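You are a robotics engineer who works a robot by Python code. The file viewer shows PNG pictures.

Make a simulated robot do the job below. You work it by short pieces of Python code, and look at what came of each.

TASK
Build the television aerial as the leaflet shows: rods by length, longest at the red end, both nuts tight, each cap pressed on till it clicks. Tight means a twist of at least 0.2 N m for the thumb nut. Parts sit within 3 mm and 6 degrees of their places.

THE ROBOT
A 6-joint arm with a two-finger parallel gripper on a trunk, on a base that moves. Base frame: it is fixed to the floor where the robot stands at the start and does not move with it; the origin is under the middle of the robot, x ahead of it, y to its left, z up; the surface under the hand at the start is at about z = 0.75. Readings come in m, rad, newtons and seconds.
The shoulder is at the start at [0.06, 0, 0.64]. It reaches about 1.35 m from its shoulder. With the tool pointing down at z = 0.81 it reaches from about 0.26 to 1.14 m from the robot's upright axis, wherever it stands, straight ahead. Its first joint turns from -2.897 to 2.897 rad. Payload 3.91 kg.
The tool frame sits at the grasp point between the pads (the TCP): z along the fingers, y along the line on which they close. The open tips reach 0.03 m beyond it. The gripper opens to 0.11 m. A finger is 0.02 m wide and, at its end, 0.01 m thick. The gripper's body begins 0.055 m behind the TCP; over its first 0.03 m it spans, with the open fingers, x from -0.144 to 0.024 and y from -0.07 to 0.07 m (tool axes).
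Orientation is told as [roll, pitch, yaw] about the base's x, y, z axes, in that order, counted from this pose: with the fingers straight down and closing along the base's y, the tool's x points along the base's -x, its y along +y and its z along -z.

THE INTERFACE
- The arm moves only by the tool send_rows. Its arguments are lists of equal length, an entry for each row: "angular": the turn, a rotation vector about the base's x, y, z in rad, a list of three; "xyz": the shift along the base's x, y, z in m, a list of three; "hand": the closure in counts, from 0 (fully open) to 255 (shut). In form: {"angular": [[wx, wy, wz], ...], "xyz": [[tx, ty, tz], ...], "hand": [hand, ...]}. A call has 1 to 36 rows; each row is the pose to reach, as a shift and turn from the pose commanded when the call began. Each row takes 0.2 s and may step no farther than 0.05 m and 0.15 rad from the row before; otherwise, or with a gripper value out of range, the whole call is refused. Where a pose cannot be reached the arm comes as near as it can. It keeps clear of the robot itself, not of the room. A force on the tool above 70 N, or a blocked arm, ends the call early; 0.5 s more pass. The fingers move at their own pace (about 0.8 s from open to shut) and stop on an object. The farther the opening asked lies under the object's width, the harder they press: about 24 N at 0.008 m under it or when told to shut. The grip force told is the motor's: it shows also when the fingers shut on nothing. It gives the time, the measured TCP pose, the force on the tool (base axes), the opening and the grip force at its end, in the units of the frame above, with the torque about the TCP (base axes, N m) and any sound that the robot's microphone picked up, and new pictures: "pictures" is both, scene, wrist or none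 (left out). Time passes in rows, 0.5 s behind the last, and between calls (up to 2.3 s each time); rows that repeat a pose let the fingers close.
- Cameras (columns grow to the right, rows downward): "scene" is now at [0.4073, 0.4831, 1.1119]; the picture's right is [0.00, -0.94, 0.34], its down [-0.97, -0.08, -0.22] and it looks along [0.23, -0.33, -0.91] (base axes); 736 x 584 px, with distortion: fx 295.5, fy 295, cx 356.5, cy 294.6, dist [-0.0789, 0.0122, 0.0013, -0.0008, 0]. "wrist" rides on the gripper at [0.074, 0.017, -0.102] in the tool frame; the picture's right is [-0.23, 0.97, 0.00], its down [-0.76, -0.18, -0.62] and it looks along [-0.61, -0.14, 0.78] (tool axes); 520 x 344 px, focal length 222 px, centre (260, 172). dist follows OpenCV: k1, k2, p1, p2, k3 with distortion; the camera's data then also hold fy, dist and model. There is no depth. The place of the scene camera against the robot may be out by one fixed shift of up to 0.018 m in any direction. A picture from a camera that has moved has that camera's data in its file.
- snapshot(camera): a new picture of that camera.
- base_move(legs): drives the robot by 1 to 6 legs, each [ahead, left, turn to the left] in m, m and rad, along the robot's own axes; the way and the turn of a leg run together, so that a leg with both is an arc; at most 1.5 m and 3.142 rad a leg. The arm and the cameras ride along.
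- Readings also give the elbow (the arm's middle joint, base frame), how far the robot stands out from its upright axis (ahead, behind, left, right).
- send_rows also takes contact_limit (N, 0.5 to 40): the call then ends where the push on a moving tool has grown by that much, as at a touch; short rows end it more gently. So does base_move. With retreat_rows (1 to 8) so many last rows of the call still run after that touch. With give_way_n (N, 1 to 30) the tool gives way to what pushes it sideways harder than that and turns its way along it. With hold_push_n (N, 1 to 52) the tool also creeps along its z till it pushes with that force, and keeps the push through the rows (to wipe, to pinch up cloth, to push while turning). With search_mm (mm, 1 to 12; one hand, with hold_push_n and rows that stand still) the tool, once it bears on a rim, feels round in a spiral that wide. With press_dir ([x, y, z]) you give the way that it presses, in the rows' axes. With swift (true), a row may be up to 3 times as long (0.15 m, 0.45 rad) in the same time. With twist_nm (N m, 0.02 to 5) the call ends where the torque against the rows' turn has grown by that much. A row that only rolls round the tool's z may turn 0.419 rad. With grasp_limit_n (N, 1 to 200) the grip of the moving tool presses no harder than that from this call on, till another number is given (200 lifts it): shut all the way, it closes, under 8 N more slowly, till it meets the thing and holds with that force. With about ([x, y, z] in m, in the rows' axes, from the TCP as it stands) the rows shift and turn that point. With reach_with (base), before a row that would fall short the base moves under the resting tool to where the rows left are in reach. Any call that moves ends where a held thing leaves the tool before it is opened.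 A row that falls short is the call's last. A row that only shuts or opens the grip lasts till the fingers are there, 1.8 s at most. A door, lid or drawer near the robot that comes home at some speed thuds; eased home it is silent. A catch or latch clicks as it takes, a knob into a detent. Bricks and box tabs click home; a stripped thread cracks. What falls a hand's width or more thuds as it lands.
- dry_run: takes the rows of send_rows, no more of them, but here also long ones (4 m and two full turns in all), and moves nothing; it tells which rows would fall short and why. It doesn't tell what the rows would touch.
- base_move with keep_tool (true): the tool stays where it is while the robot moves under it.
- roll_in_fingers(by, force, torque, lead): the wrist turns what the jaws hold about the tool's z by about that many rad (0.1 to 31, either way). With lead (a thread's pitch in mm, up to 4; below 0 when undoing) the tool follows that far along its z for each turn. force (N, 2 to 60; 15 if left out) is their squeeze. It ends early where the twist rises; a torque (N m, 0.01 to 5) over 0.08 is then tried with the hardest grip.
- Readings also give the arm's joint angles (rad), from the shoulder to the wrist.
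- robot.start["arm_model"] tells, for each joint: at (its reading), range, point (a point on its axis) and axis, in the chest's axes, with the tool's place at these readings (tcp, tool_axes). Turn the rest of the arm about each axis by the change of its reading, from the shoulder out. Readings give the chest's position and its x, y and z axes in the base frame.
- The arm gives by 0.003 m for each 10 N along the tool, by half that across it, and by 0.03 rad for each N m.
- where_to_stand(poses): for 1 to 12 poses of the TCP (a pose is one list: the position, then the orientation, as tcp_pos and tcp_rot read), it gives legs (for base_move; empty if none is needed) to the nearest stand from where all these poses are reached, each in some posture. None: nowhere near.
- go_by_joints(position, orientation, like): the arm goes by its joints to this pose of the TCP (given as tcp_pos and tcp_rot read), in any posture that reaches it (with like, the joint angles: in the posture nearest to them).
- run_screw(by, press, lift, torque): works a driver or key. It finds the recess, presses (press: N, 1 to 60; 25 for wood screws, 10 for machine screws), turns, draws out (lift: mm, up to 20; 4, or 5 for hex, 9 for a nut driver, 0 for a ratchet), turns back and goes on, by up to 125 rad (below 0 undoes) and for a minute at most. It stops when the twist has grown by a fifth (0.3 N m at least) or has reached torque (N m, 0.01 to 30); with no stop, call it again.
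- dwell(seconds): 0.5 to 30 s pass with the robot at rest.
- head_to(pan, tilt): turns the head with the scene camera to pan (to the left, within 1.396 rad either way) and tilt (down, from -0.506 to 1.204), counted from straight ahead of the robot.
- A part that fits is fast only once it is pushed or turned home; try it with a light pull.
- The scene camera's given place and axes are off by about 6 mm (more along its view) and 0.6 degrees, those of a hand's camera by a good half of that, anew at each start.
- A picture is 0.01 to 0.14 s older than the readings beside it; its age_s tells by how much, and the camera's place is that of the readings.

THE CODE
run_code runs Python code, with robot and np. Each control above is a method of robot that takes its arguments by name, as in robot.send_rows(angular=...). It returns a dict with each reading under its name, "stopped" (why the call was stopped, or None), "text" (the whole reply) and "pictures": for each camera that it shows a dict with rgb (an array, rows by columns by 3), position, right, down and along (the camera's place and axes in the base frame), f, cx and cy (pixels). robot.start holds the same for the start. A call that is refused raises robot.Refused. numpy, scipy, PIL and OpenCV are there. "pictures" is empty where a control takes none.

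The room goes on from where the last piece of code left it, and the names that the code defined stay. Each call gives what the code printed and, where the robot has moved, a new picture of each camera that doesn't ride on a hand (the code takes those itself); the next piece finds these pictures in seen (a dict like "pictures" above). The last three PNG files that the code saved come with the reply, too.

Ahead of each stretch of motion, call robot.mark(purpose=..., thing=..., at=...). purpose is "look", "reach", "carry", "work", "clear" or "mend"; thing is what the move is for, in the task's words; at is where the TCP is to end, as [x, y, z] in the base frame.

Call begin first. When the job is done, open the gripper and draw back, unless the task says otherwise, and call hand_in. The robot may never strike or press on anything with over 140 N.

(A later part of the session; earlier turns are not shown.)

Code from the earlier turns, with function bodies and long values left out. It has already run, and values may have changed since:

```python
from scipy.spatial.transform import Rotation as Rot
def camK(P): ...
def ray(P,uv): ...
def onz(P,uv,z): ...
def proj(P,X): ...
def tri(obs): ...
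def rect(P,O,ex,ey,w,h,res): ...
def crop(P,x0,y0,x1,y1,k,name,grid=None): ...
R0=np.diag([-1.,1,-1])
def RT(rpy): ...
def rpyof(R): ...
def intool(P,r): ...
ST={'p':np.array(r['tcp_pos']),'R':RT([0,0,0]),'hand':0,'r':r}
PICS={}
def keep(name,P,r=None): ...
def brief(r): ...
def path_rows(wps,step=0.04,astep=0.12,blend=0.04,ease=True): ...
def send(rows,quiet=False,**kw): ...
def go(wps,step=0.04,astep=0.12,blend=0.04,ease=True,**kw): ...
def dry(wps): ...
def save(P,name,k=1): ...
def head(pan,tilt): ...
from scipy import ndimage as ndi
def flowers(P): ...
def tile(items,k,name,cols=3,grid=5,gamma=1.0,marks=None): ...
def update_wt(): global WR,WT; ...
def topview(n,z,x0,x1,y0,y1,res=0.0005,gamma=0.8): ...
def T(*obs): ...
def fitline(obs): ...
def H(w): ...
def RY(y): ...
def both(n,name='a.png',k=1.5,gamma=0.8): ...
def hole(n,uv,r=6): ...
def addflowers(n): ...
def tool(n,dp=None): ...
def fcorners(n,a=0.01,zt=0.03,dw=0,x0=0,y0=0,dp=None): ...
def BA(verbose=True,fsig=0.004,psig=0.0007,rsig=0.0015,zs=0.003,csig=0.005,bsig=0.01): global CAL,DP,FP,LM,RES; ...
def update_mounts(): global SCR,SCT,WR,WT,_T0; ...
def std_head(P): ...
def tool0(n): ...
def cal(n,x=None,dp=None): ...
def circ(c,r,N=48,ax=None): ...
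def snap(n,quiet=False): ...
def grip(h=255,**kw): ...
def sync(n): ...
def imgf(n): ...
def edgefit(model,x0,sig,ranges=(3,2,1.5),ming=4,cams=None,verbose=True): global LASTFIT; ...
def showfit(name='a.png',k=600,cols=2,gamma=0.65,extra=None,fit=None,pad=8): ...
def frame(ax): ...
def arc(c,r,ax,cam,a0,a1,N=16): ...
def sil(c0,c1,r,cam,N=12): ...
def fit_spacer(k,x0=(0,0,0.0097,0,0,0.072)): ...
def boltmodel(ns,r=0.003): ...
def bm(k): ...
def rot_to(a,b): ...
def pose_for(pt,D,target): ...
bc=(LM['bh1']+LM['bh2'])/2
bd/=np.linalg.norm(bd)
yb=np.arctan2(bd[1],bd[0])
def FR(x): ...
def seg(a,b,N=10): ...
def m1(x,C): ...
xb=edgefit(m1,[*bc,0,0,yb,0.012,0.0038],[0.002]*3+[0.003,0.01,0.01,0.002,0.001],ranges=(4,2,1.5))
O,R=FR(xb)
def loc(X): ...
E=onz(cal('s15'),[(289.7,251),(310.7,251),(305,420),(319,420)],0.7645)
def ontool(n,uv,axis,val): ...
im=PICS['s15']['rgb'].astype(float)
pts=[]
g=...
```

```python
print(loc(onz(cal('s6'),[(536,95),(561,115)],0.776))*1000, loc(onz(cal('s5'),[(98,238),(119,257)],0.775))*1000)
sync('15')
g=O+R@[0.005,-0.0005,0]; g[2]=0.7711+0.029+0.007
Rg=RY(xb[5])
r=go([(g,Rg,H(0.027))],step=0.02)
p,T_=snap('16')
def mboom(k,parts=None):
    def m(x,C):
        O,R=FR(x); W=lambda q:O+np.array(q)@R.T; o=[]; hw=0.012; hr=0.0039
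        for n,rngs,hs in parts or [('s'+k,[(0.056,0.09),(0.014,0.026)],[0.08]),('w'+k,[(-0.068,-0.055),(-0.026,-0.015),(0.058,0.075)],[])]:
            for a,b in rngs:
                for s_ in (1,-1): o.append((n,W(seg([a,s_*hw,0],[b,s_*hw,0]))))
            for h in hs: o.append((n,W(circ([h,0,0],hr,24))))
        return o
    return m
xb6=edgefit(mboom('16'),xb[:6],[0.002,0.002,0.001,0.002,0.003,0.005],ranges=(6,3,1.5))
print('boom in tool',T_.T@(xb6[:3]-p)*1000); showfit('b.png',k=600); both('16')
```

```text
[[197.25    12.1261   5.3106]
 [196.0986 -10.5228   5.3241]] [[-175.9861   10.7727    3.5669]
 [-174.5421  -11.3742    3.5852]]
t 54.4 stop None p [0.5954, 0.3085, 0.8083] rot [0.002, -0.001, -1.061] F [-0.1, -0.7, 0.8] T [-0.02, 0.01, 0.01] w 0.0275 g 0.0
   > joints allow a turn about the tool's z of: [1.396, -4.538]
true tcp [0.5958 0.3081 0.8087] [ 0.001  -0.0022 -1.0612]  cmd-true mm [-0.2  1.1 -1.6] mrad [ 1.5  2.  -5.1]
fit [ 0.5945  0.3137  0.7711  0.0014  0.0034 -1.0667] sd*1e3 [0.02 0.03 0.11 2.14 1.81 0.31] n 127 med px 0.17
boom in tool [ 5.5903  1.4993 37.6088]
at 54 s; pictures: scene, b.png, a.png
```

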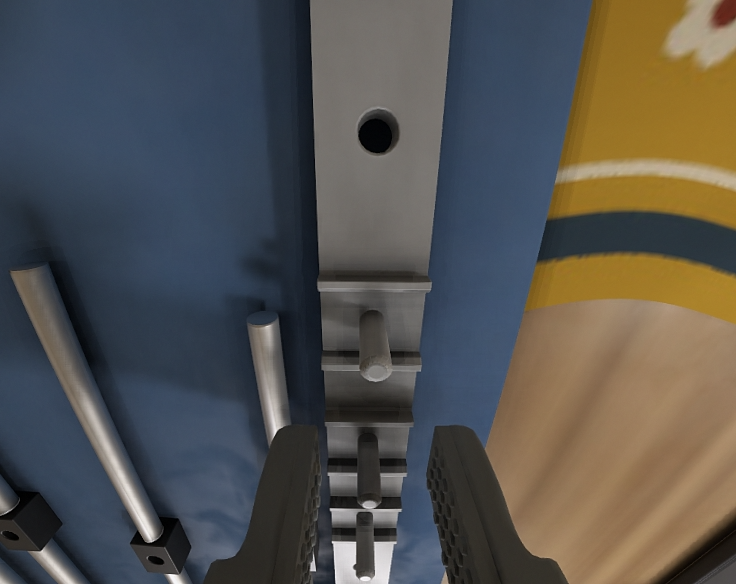

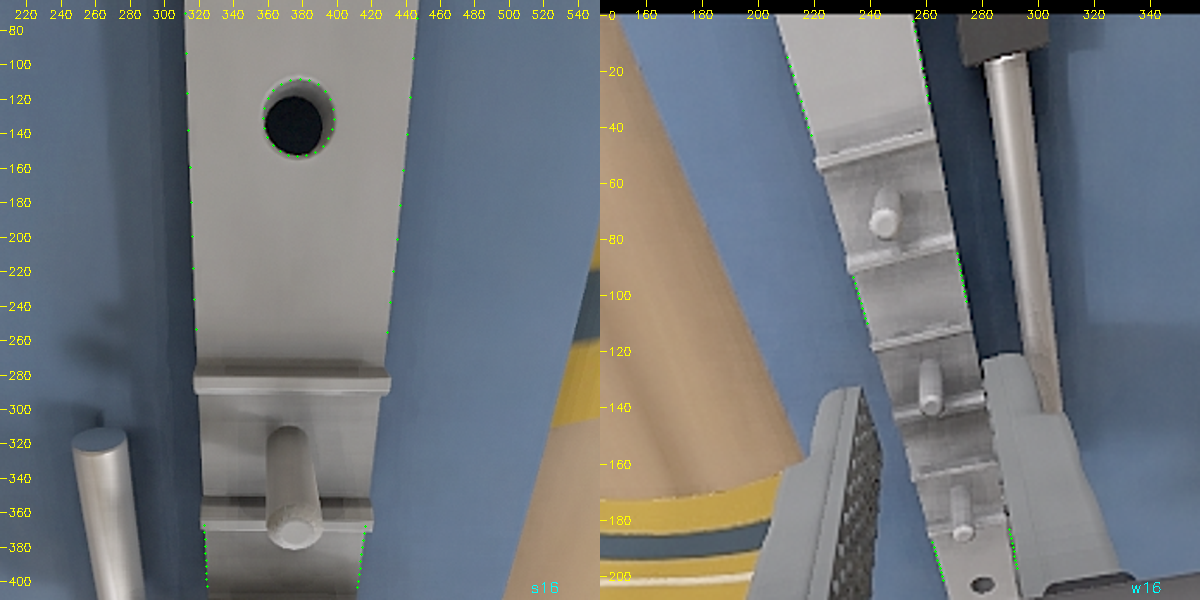

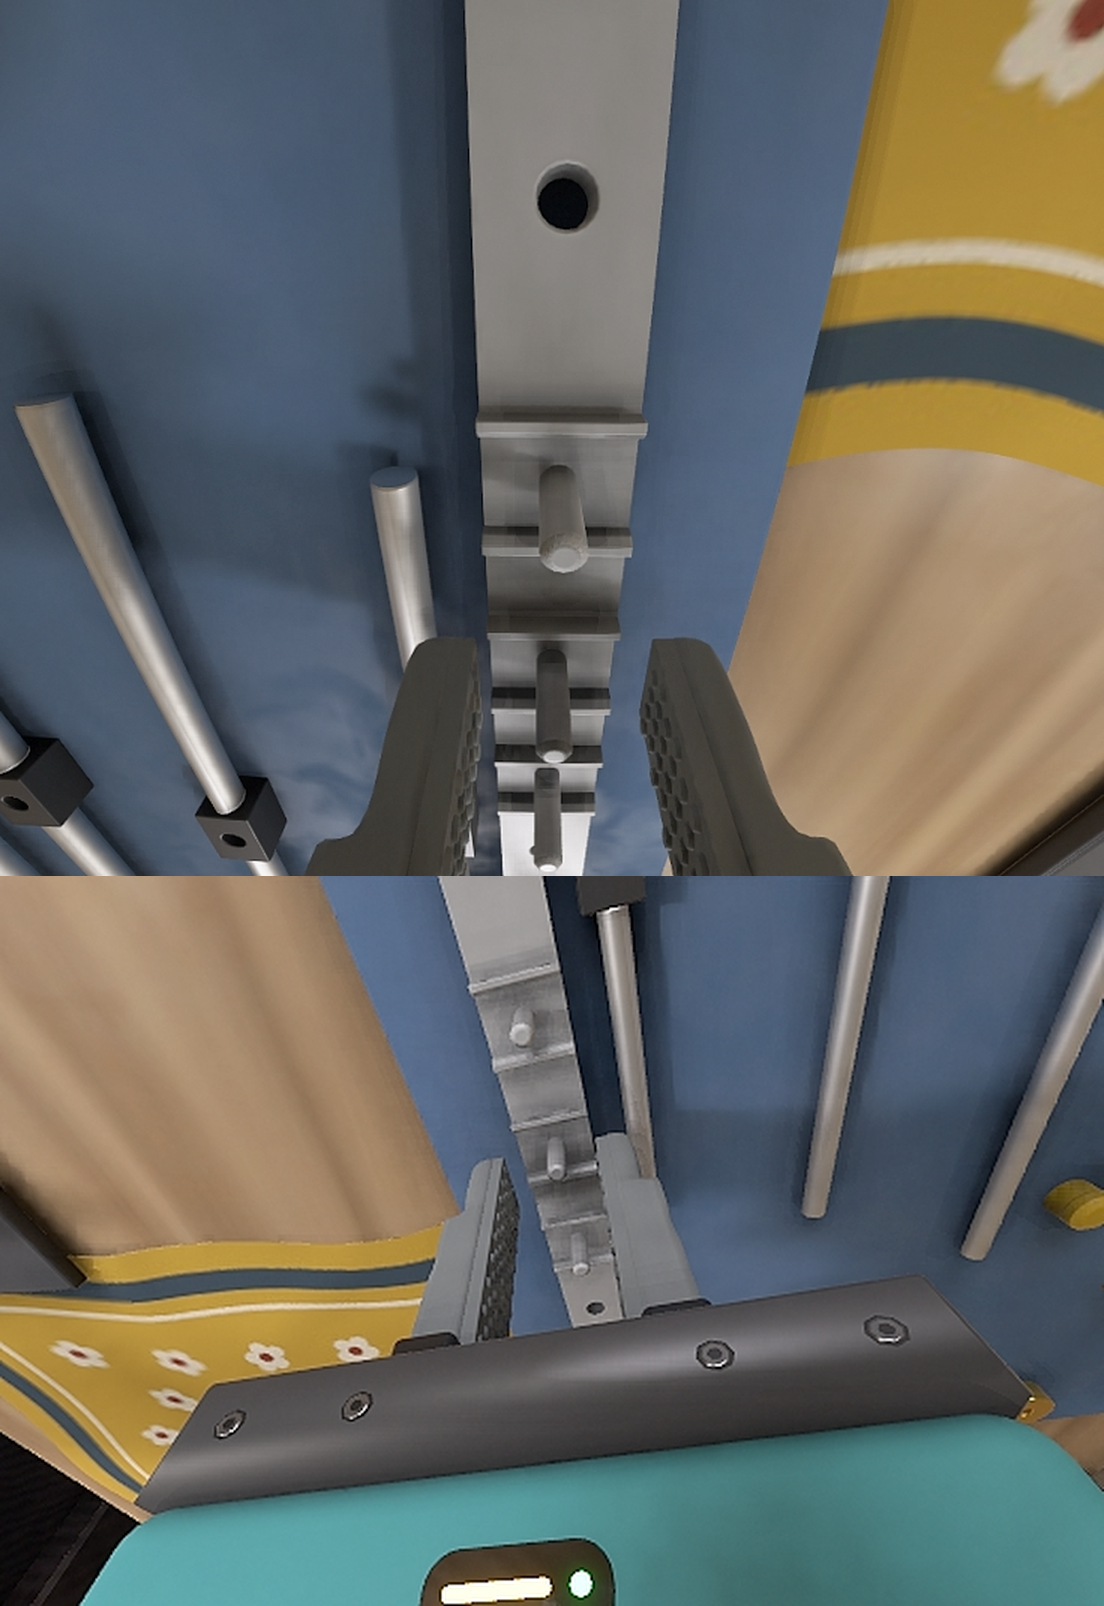

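```python
sync('16')
O,R=FR(xb6); g=O+R@[0.007,-0.0006,0]; g[2]=0.7905; Rg=RY(xb6[5]); g1=g.copy(); g1[2]=0.806
r=go([(g1,Rg),(g,Rg)],step=0.004,blend=0,ease=False,contact_limit=4)
p,T_=snap('17')
if not r['stopped']:
    g=g+R@[0,0.0005,0]
    r=send([(g,Rg,255),(g,Rg,255),(g,Rg,255)])
    p,T_=snap('18')
both('18' if 's18' in PICS else '17')
```

```text
t 55.9 stop None p [0.5968, 0.3089, 0.7904] rot [-0.003, -0.003, -1.07] F [0.2, 1.3, 0.0] T [-0.02, 0.01, 0.02] w 0.0275 g 0.1
   > joints allow a turn about the tool's z of: [1.396, -4.538]
true tcp [0.5974 0.3087 0.7906] [-0.0012 -0.0029 -1.07  ]  cmd-true mm [-0.1 -1.4 -0.1] mrad [3.1 0.3 3.3]
t 56.8 stop None p [0.5968, 0.3093, 0.7905] rot [-0.003, -0.003, -1.07] F [0.8, 0.0, 0.5] T [-0.04, 0.01, 0.01] w 0.0237 g 24.0
   > mean force: [0.38, -0.36, 0.14]
   > joints allow a turn about the tool's z of: [1.396, -4.538]
true tcp [0.5973 0.309  0.7907] [-0.0024 -0.003  -1.07  ]  cmd-true mm [ 0.4 -1.5 -0.2] mrad [ 3.7 -0.7  3.3]
at 57 s; pictures: scene, a.png
```

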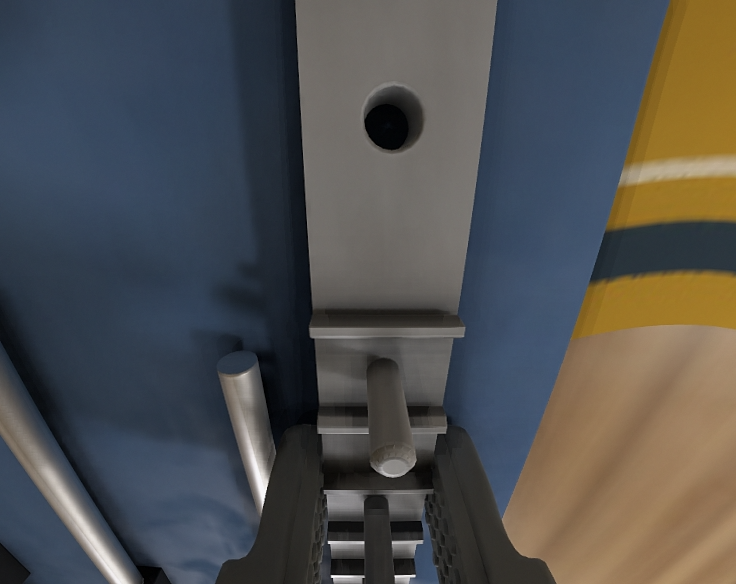

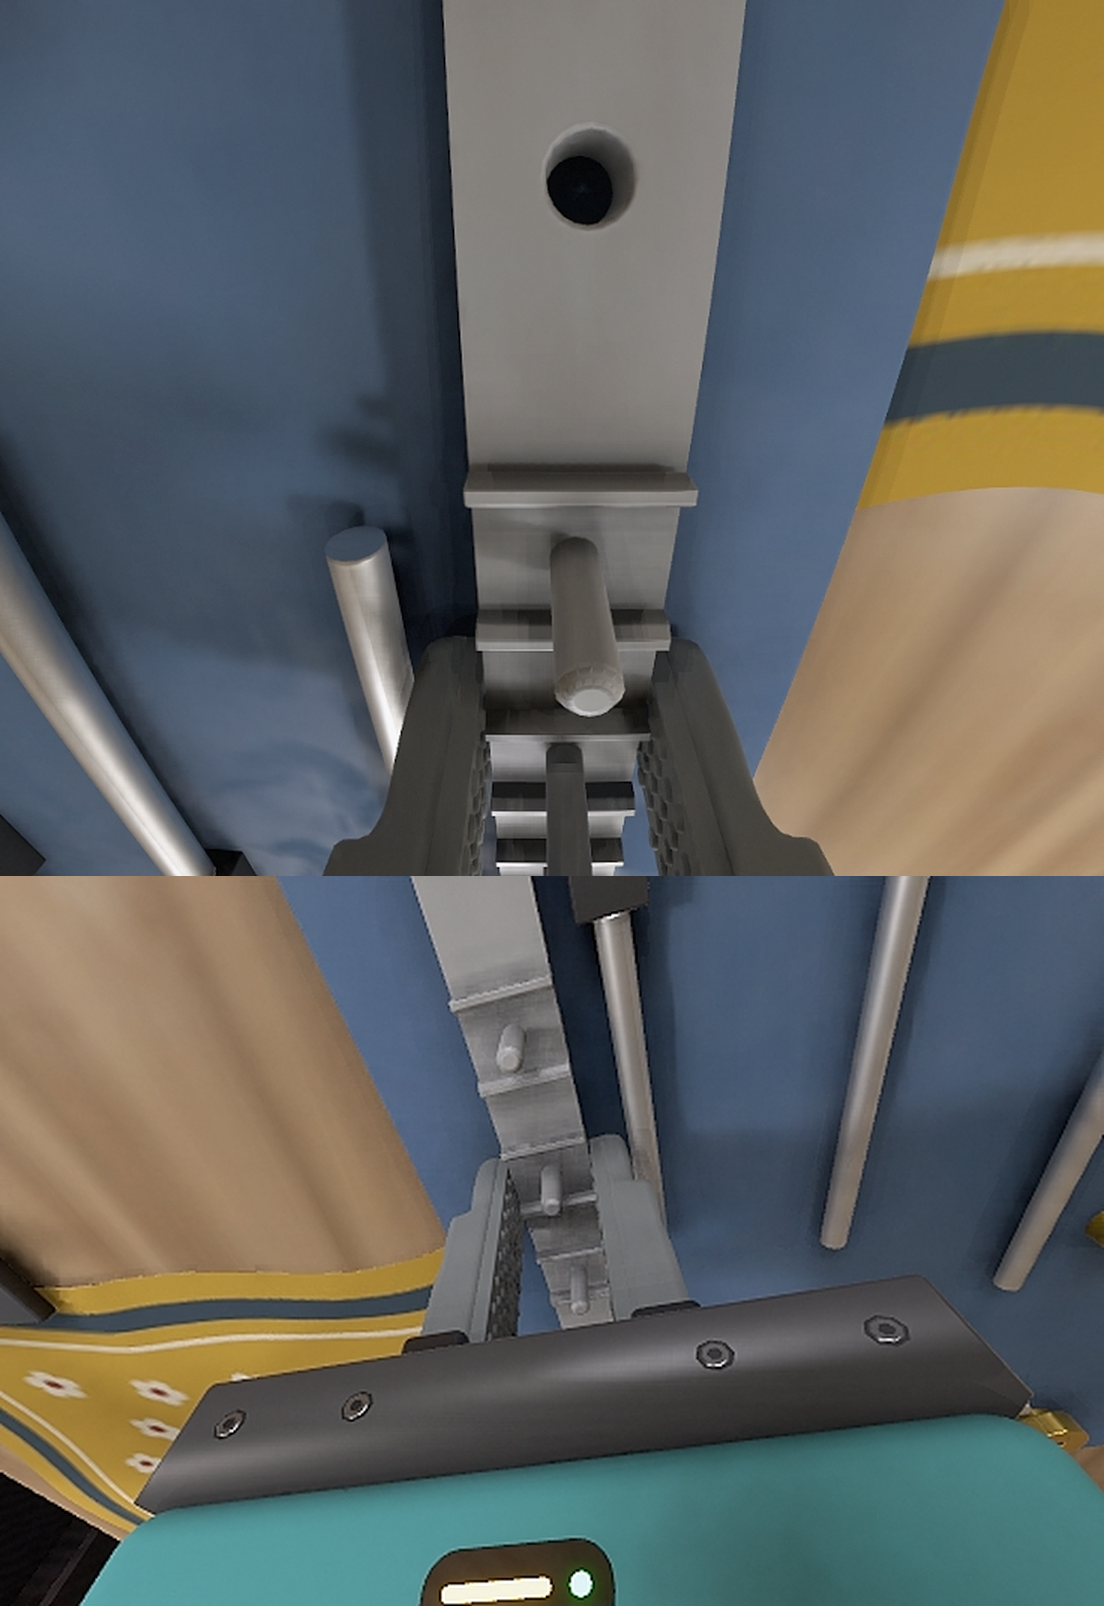

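```python
sync('18')
B1=np.array([0.2795,0.3566,0.855]);B2=np.array([0.338,0.2076,0.855]); BC=(B1+B2)/2; yB=np.arctan2(*(B2-B1)[[1,0]]); dB=np.array([np.cos(yB),np.sin(yB),0]); nB=np.array([-dB[1],dB[0],0])
robot.mark(purpose='carry',thing='boom',at=[*(BC+0.007*dB)[:2],0.866])
g=BC+0.007*dB+0.028*nB; g[2]=0.905
r=go([(ST['p']+[0,0,0.05],),([0.52,0.30,0.905],),(g,RY(yB))],step=0.03,blend=0.025)
p,T_=snap('19'); both('19')
```

```text
t 59.9 stop None p [0.3374, 0.2848, 0.9051] rot [0.002, 0.002, -1.197] F [0.4, 0.0, -1.4] T [0.0, -0.01, 0.0] w 0.0237 g 23.9
   > joints allow a turn about the tool's z of: [0.873, -4.887]
true tcp [0.3382 0.2843 0.9049] [ 0.002   0.0028 -1.1992]  cmd-true mm [-0.8  1.5  0.1] mrad [-3.3  0.8  2.6]
at 60 s; pictures: scene, a.png
```

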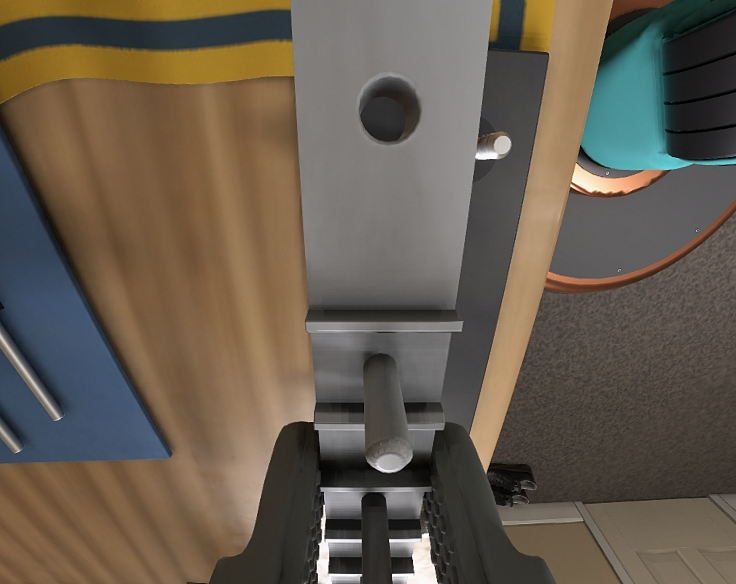

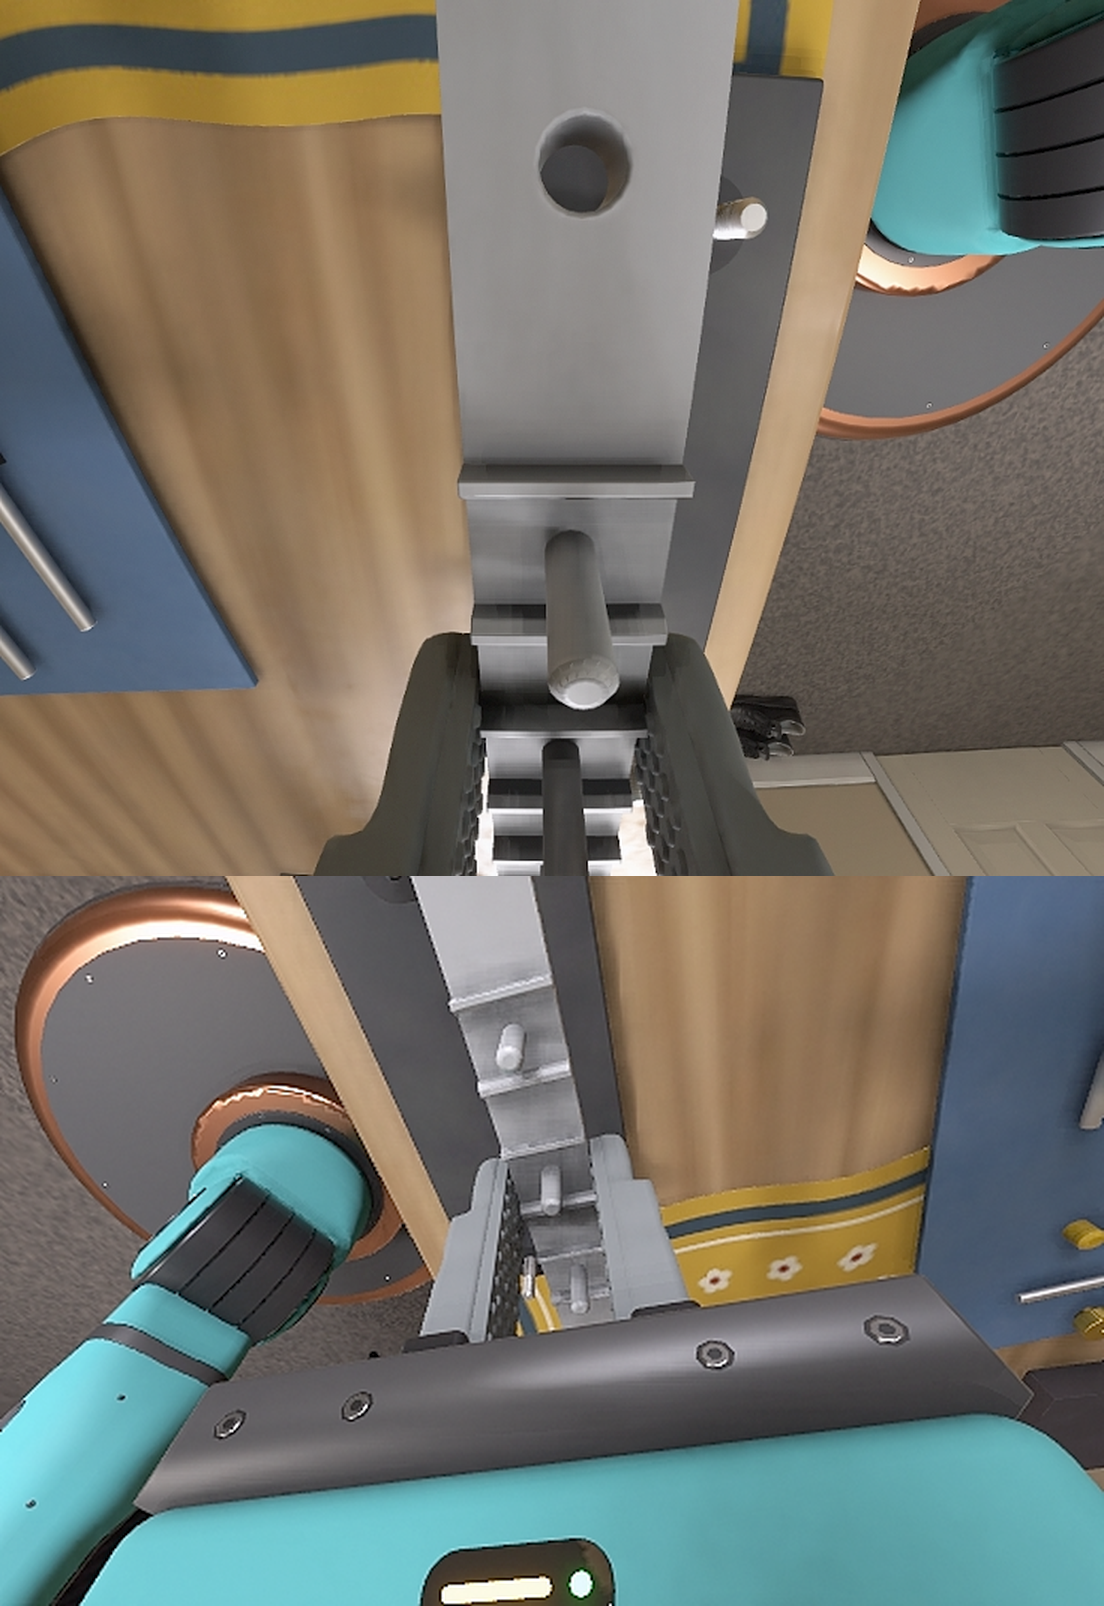

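```python
p,T_=tool('w19')
def boom_from_tool(k,t,Rl):
    p,T_=tool('w'+k); return np.r_[p+T_@t,Rot.from_matrix(T_@Rl).as_euler('xyz')]
def mboom2(k):
    def m(x,C):
        O,R=FR(x); W=lambda q:O+np.array(q)@R.T; o=[]; hw=0.012
        for n,rngs,hs in [('s'+k,[(0.056,0.092)],[0.08]),('w'+k,[(-0.062,-0.055),(-0.025,-0.016),(-0.048,-0.033)],[])]:
            for a,b in rngs:
                for s_ in (1,-1): o.append((n,W(seg([a,s_*hw,0],[b,s_*hw,0]))))
            for h in hs: o.append((n,W(circ([h,0,0],x[6],24))))
        return o
    return m
x0=boom_from_tool('19',[0.006,0,0.0196],R0)
xb7=edgefit(mboom2('19'),np.r_[x0,0.0043],[0.002,0.002,0.001,0.003,0.01,0.01,0.0005],ranges=(8,3,1.5)); f1=LASTFIT
O,R=FR(xb7); print('in tool',T_.T@(O-p)*1000,Rot.from_matrix(T_.T@R@R0).as_rotvec()*1000)
print('holes',O+R@[0.08,0,0],O+R@[-0.08,0,0])
print('B2 tip',onz(cal('s19'),[(502.6,145)],0.8552))
def mplate(lst):
    def m(x,C):
        O=np.array([x[0],x[1],0.7595]); R=Rot.from_euler('z',x[2]).as_matrix(); W=lambda q:O+np.array(q)@R.T; o=[]
        for n,s_,a,b in lst:
            if abs(s_)==1: o.append((n,W(seg([a,s_*x[4],0],[b,s_*x[4],0],16))))
            else: o.append((n,W(seg([s_/2*x[3],a,0],[s_/2*x[3],b,0],12))))
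        return o
    return m
xp=edgefit(mplate([('s19',-1,-0.03,0.125),('s19',2,-0.057,-0.02),('w19',1,-0.06,0.02),('w19',-1,-0.09,0.02)]),[*BC[:2],yB,0.13,0.06],[0.002,0.002,0.02,0.0005,0.001],ranges=(3,2,1.5)); f2=LASTFIT
for lst in ([('s9',1,-0.125,0.05),('s9',-1,-0.125,0.05)],[('s13',1,-0.04,0.125),('s13',-1,-0.04,0.125)],[('s4',1,-0.125,0.1),('s4',-1,-0.125,0.125)]):
    edgefit(mplate(lst),[*BC[:2],yB,0.13,0.06],[0.002,0.002,0.02,0.0005,0.001],ranges=(3,2,1.5))
showfit('a.png',fit=f1); showfit('b.png',fit=f2,extra=[circ([*B2[:2],0.8552],0.0022),circ([*B2[:2],0.831],0.01),circ([*B1[:2],0.831],0.01)],pad=30)
```

```text
fit [ 0.3362  0.2899  0.886   0.0008  0.0126 -1.1966  0.0038] sd*1e3 [0.02 0.02 0.14 3.04 1.83 0.32 0.01] n 105 med px 0.11
in tool [ 5.8887  0.0857 18.9421] [ 1.2261  9.7879 -2.5711]
holes [0.3654 0.2155 0.885 ] [0.3069 0.3644 0.887 ]
B2 tip [[0.3376 0.2066 0.8552]]
fit [ 0.3083  0.2808 -1.2     0.1301  0.0597] sd*1e3 [0.19 0.47 0.72 0.49 0.06] n 56 med px 0.11
fit [ 0.308   0.2818 -1.1999  0.13    0.0597] sd*1e3 [0.74 1.91 0.8  0.5  0.04] n 37 med px 0.11
fit [ 0.3086  0.282  -1.1981  0.13    0.0599] sd*1e3 [0.73 1.87 1.07 0.5  0.05] n 36 med px 0.12
fit [ 0.3086  0.282  -1.2017  0.13    0.0596] sd*1e3 [0.73 1.87 1.33 0.5  0.12] n 37 med px 0.29
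at 60 s; pictures: a.png, b.png
```

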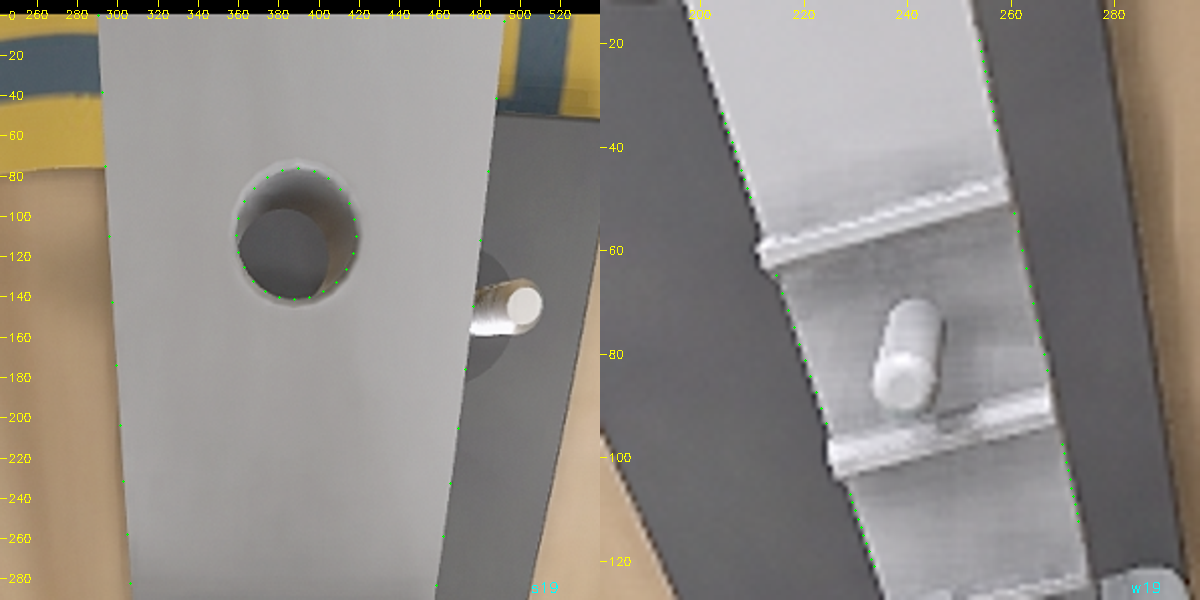

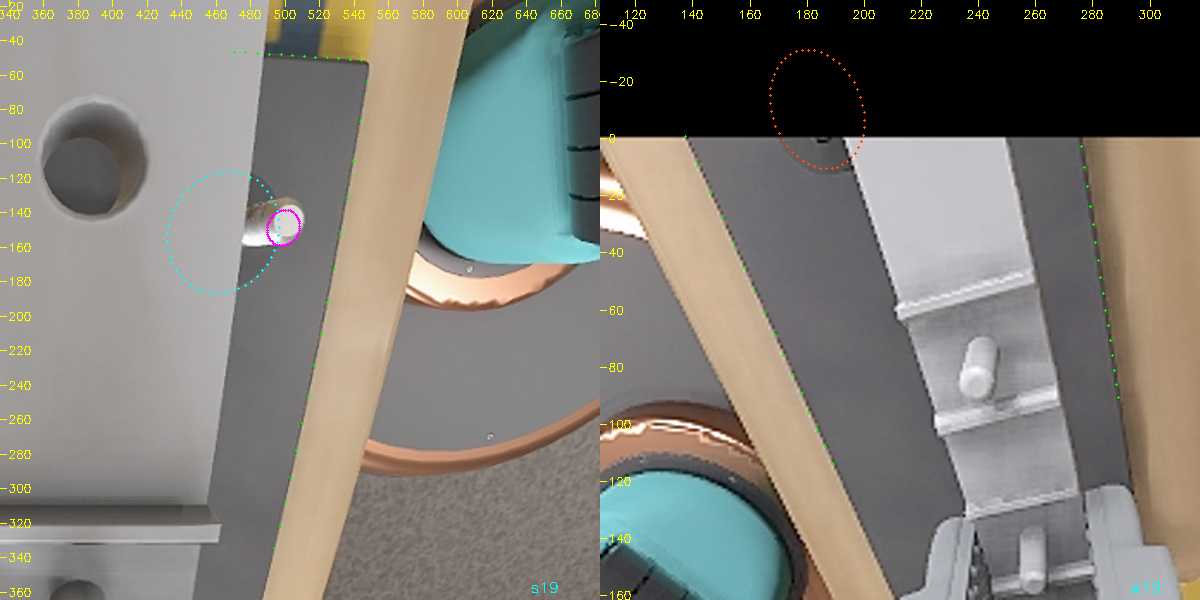

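```python
sync('19')
Rb=Rot.from_euler('xyz',[0,0.003,-1.2]).as_matrix(); D=Rb@R.T
pg,Rg=pose_for(O,D,[0.3085,0.2811,0.875])
r=go([(pg+[0,0,0.005],Rg),(pg,Rg)],step=0.012,blend=0.004)
p,T_=snap('20')
x0=boom_from_tool('20',[0.0059,0.0001,0.0189],Rot.from_rotvec([0.001,0.0098,-0.0026]).as_matrix()@R0)
xb7=edgefit(mboom2('20'),np.r_[x0,0.0038],[0.002,0.002,0.001,0.003,0.01,0.01,0.0005],ranges=(3,1.5)); O,R=FR(xb7)
xp=edgefit(mplate([('s20',-1,-0.02,0.06),('s20',1,-0.02,0.06),('w20',1,-0.06,0.0),('w20',-1,-0.08,0.02)]),[0.3085,0.2811,-1.2,0.13,0.0597],[0.002,0.002,0.02,0.0005,0.001],ranges=(3,2,1.5))
h2=O+R@[0.08,0,0]; uv=proj(cal('s20'),h2)[0]
tile([('s20',*uv,45,[proj(cal('s20'),circ([h2[0],h2[1],0.8552],0.002))])],700,'a.png',1)
```

```text
t 61.4 stop None p [0.3104, 0.2759, 0.8938] rot [-0.001, -0.005, -1.198] F [0.5, -0.8, -1.0] T [0.05, 0.03, -0.02] w 0.0237 g 23.5
   > joints allow a turn about the tool's z of: [0.873, -5.061]
true tcp [0.311  0.2757 0.8932] [ 0.0003 -0.0048 -1.1991]  cmd-true mm [-0.5  0.   0.8] mrad [-1.5 -1.6 -3.4]
fit [ 0.309   0.2811  0.8743 -0.0006  0.0062 -1.1968  0.0038] sd*1e3 [0.02 0.02 0.14 2.81 1.79 0.32 0.01] n 107 med px 0.13
fit [ 0.3089  0.2812 -1.199   0.13    0.0596] sd*1e3 [0.73 1.88 0.96 0.5  0.03] n 65 med px 0.12
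at 61 s; pictures: scene, a.png
```

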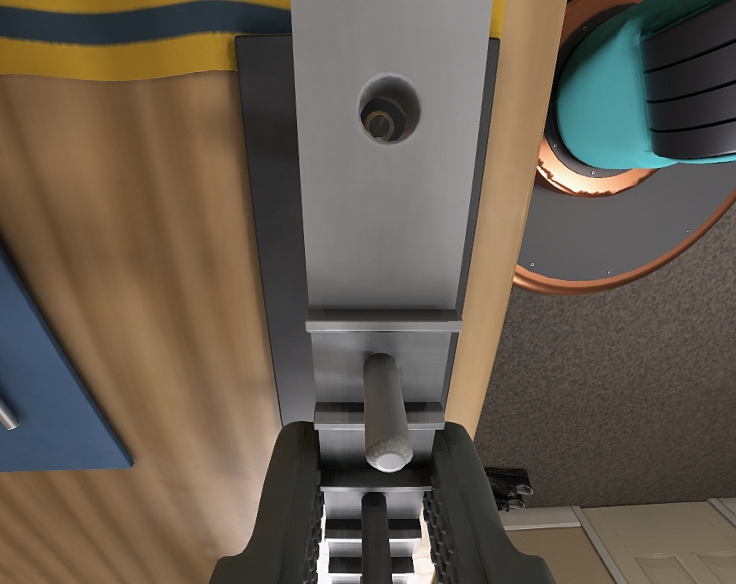

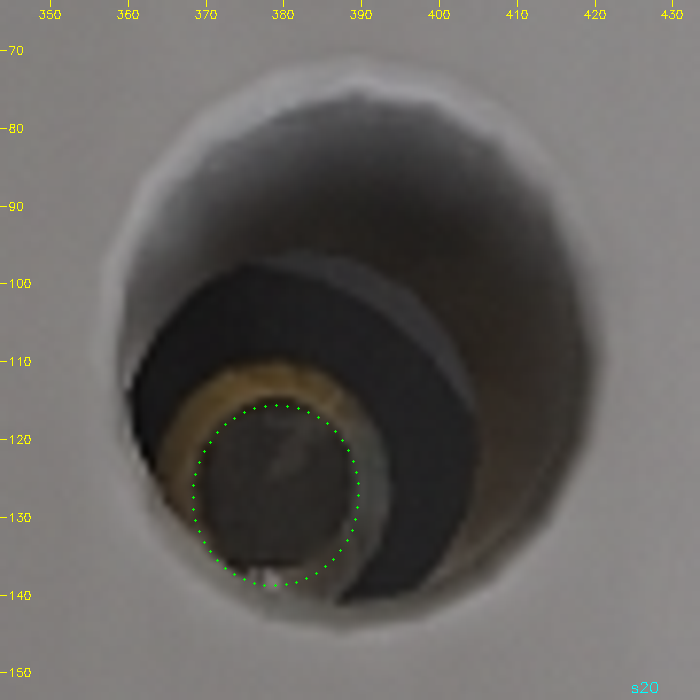

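```python
sync('20')
D=Rot.from_euler('xyz',[0,0.003,-1.199]).as_matrix()@R.T
pg,Rg=pose_for(O,D,[0.3088,0.2811,0.8435])
r=go([(pg,Rg)],step=0.004,ease=False,contact_limit=6)
p,T_=snap('21'); both('21')
x0=boom_from_tool('21',[0.0059,0.0001,0.0189],Rot.from_rotvec([0.001,0.0098,-0.0026]).as_matrix()@R0)
xb7=edgefit(mboom2('21'),np.r_[x0,0.0038],[0.002,0.002,0.001,0.003,0.01,0.01,0.0005],ranges=(3,1.5))
```

```text
t 63.5 stop None p [0.3101, 0.2765, 0.8648] rot [0.004, -0.006, -1.202] F [1.8, 0.6, -1.3] T [0.08, -0.02, -0.16] w 0.0237 g 24.4
   > joints allow a turn about the tool's z of: [0.873, -5.061]
true tcp [0.3105 0.2759 0.8641] [ 0.0028 -0.0046 -1.2024]  cmd-true mm [ 0.2 -0.2 -1.7] mrad [-3.8  0.4  1. ]
fit [ 0.3086  0.2813  0.8451  0.0005  0.0048 -1.2007  0.0039] sd*1e3 [0.02 0.03 0.14 3.13 1.8  0.31 0.02] n 97 med px 0.11
at 64 s; pictures: scene, a.png
```

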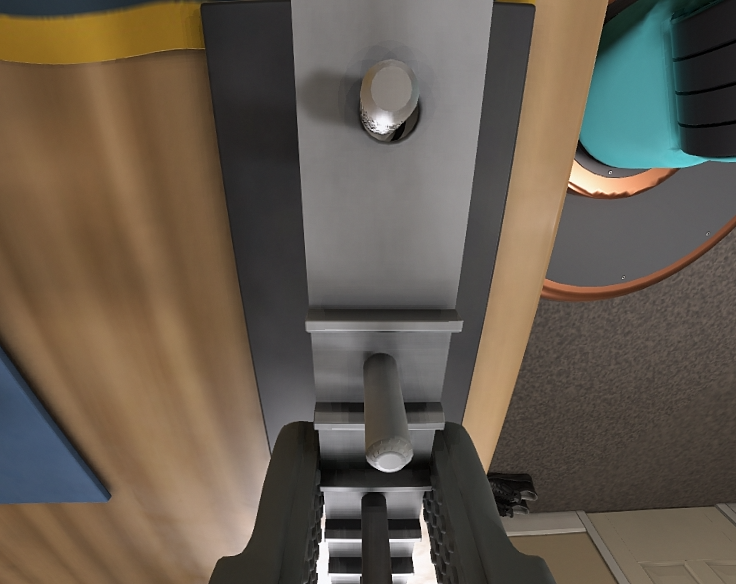

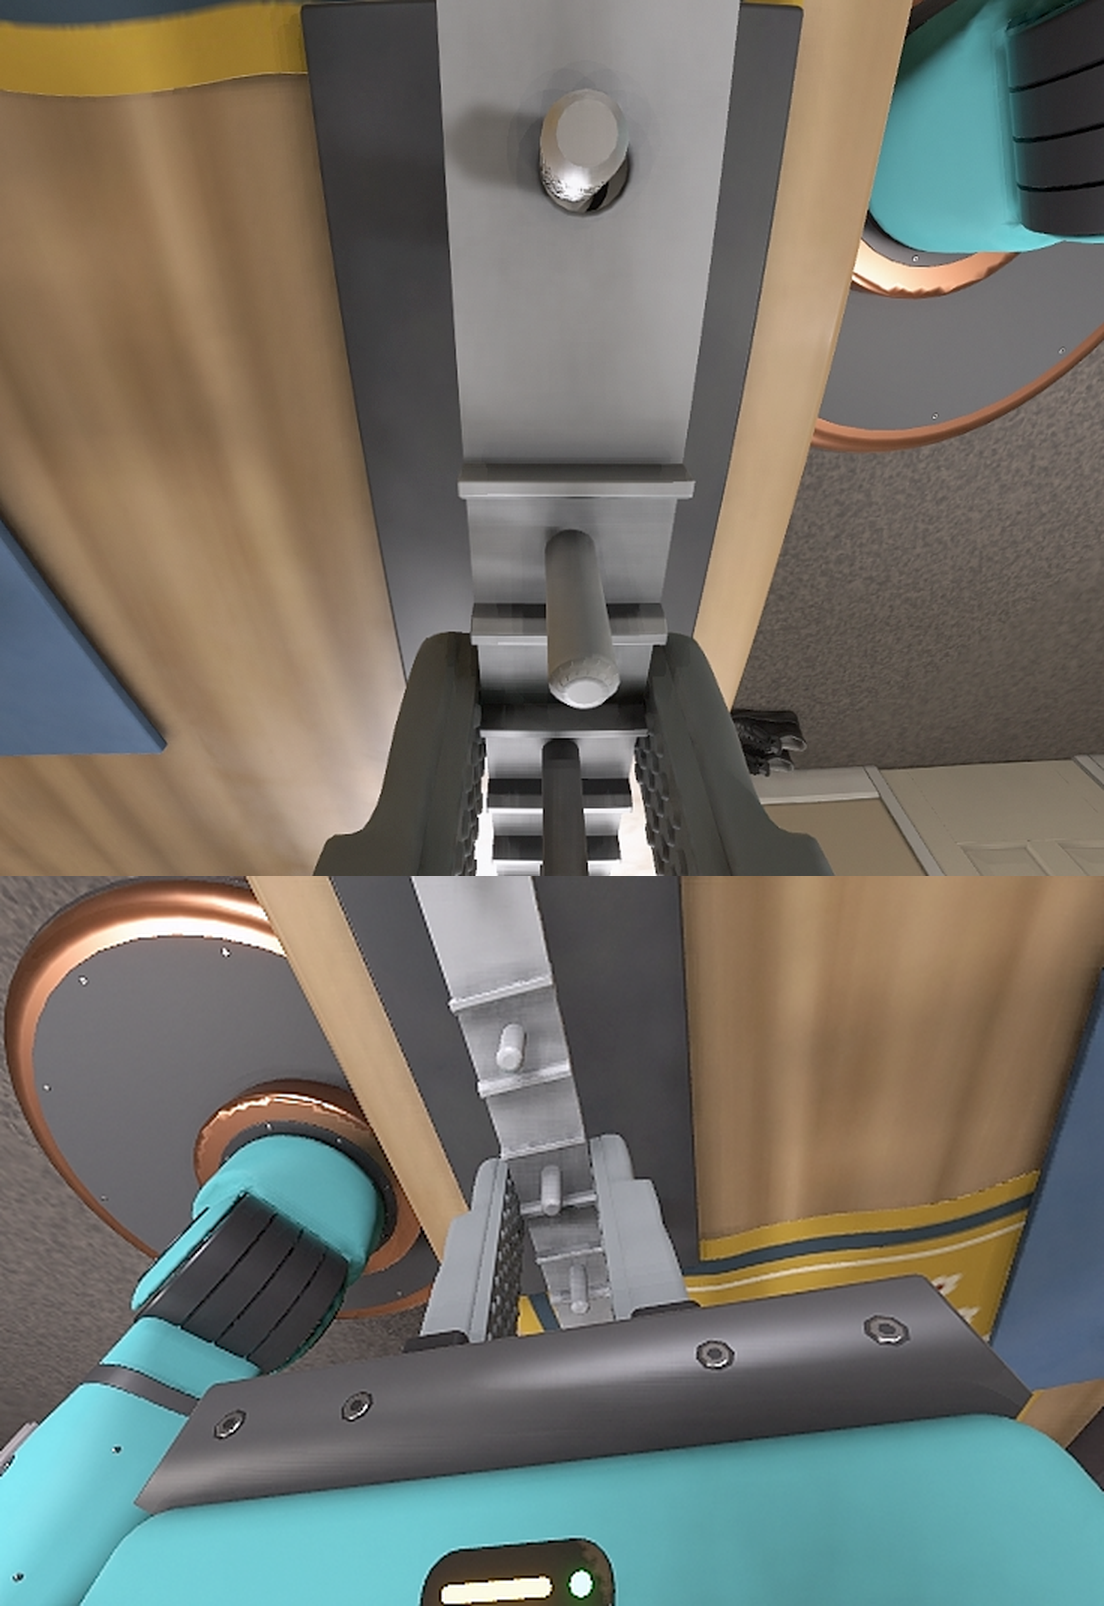

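```python
sync('21')
g=ST['p']+0.0004*nB+0.0003*dB+[0,0,-0.006]
r=go([(g,)],step=0.001,ease=False,contact_limit=3)
p,T_=snap('22')
x0=boom_from_tool('22',[0.0059,0.0001,0.0189],Rot.from_rotvec([0.001,0.0098,-0.0026]).as_matrix()@R0)
xb7=edgefit(mboom2('22'),np.r_[x0,0.0038],[0.002,0.002,0.001,0.003,0.01,0.01,0.0005],ranges=(3,1.5))
# nut positions from the pictures at hand
def fit_disc(lst,x0,sig=(0.003,0.003,0.003,0.001),ranges=(4,2,1.5),N=36):
    return edgefit(lambda x,C:[(n,circ(x[:3],x[3],N)) for n in lst],x0,sig,ranges=ranges)
N1=fit_disc(['s7','s8','s12','w7'],[0.876,0.236,0.778,0.013]); f1=LASTFIT
N2=fit_disc(['s7','w6','s0'],[0.778,0.155,0.778,0.013]); f2=LASTFIT
showfit('a.png',fit=f1,k=450,cols=4,gamma=0.9,pad=25);showfit('b.png',fit=f2,k=450,cols=3,gamma=0.9,pad=25)
```

```text
t 64.8 stop stopped in row 4: the force on the tool changed by as much as was asked; the commanded pose now lies on the row's line, as far along as the tool got p [0.3106, 0.2755, 0.8615] rot [0.002, -0.006, -1.202] F [0.6, 0.8, 0.3] T [0.01, 0.0, -0.09] w 0.0237 g 24.3
   > joints allow a turn about the tool's z of: [0.873, -5.061]
   > stopped in row 4: the force on the tool changed by as much as was asked; the commanded pose now lies on the row's line, as far along as the tool got
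true tcp [0.3104 0.2764 0.8618] [ 0.001  -0.0053 -1.2023]  cmd-true mm [ 0.2 -0.9 -0.3] mrad [ 1.3 -1.3 -0. ]
fit [ 0.3085  0.2818  0.8428 -0.001   0.0045 -1.2008  0.0038] sd*1e3 [0.03 0.04 0.14 3.18 1.77 0.32 0.03] n 96 med px 0.1
fit [0.8785 0.2371 0.7814 0.0132] sd*1e3 [0.1  0.08 0.12 0.04] n 56 med px 0.44
fit [0.7781 0.153  0.7746 0.0134] sd*1e3 [0.08 0.07 0.1  0.03] n 112 med px 0.26
at 65 s; pictures: scene, a.png, b.png
```

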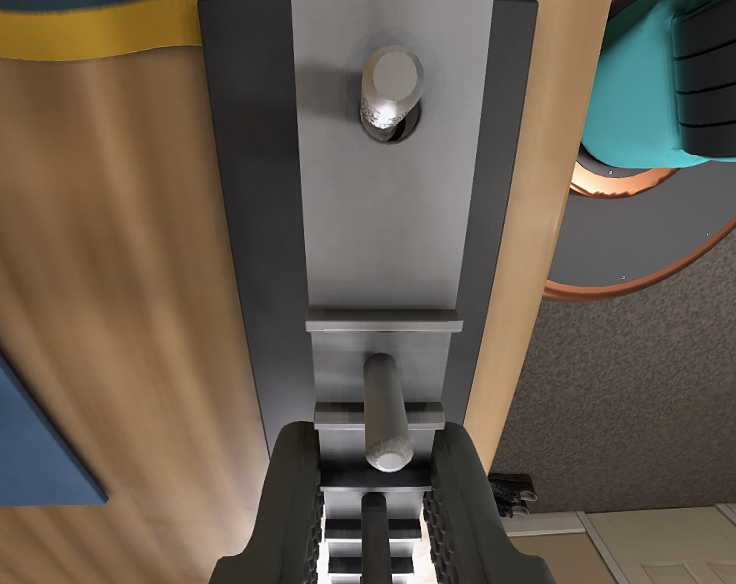

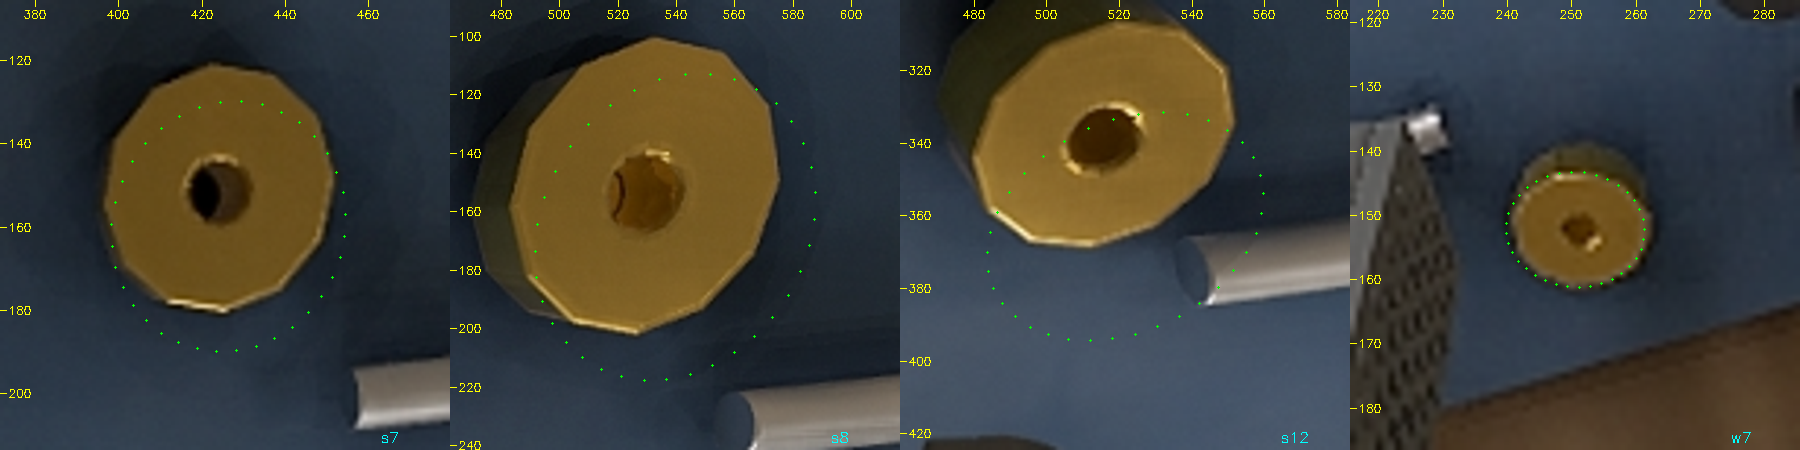

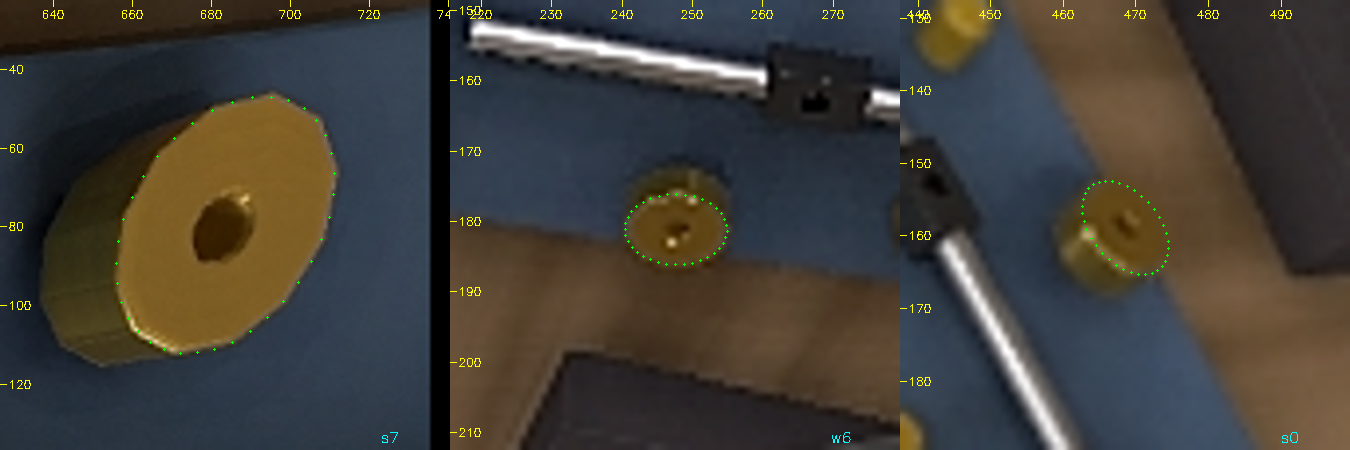

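```python
n1=T(('s7',(424,151.5)),('s8',(529.5,152.5)),('s12',(515.5,338.5)),('w7',(251,152.3)))
def poly12(c,ap,ph,Rm=np.eye(3),faces=range(12),N=4):
    o=[]; t=ap*np.tan(np.pi/12)*0.7
    for i in faces:
        a=ph+i*np.pi/6; u=np.array([np.cos(a),np.sin(a),0]); v=np.array([-u[1],u[0],0])
        o.append(np.array(c)+seg(ap*u-t*v,ap*u+t*v,N)@Rm.T)
    return o
def fit_nut(lst,c,ph0=None,ranges=(3,2,1.5)):
    best=None
    for ph in ([0,0.13,0.26,0.39] if ph0 is None else [ph0]):
        x=edgefit(lambda x,C:[(n,l) for n in lst for l in poly12(x[:3],x[3],x[4])],[*c,0.013,ph],[0.002,0.002,0.002,0.0005,0.3],ranges=ranges,verbose=False)
        sc=0
        for n,U in LASTFIT:
            t=U[-1]-U[0]; nr=np.array([-t[1],t[0]])/np.linalg.norm(t); im=imgf(n)
            f=lambda Q:np.stack([ndi.map_coordinates(im[...,c_],[Q[:,1],Q[:,0]],order=1,mode='nearest') for c_ in range(3)],-1)
            sc+=np.linalg.norm(f(U+0.5*nr)-f(U-0.5*nr),axis=1).sum()
        if best is None or sc>best[0]: best=(sc,x,LASTFIT)
    print('nut',best[1],'phase deg',np.degrees(best[1][4])%30); return best[1],best[2]
N1,f1=fit_nut(['s7','s8','s12','w7'],n1); N2,f2=fit_nut(['s7','w6'],N2[:3])
showfit('a.png',fit=f1,k=450,cols=4,gamma=0.9,pad=25);showfit('b.png',fit=f2,k=450,cols=3,gamma=0.9,pad=25)
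def zfit(n,c,uv,r):
    # height of a bottom rim point seen at uv on a cylinder round c
    cc,v=ray(cal(n),[uv]); v=v[0]; d=cc[:2]-c[:2]; a=v[:2]@v[:2]; b=d@v[:2]; t=(-b-np.sqrt(b*b-a*(d@d-r*r)))/a; return cc+v*t
print(zfit('s7',N2,(637.3,98),0.0133),zfit('w7',N1,(251.5,139),0.0133))
print('rod end',onz(cal('s7'),[(457.5,201.5)],0.765))
```

```text
[0.8795 0.2325 0.773 ] [array([ 1. , -0.5]), array([-0.1, -2.1]), array([-0.2,  1.3]), array([ 0.1, -0.4])]
nut [0.8793 0.2326 0.7728 0.0131 0.2602] phase deg 14.907678087136127
nut [0.7782 0.1531 0.7748 0.0132 0.0746] phase deg 4.274824326609151
[0.787  0.1631 0.7641] [0.8781 0.2458 0.7637]
rod end [[0.8502 0.2476 0.765 ]]
at 65 s; pictures: a.png, b.png
```

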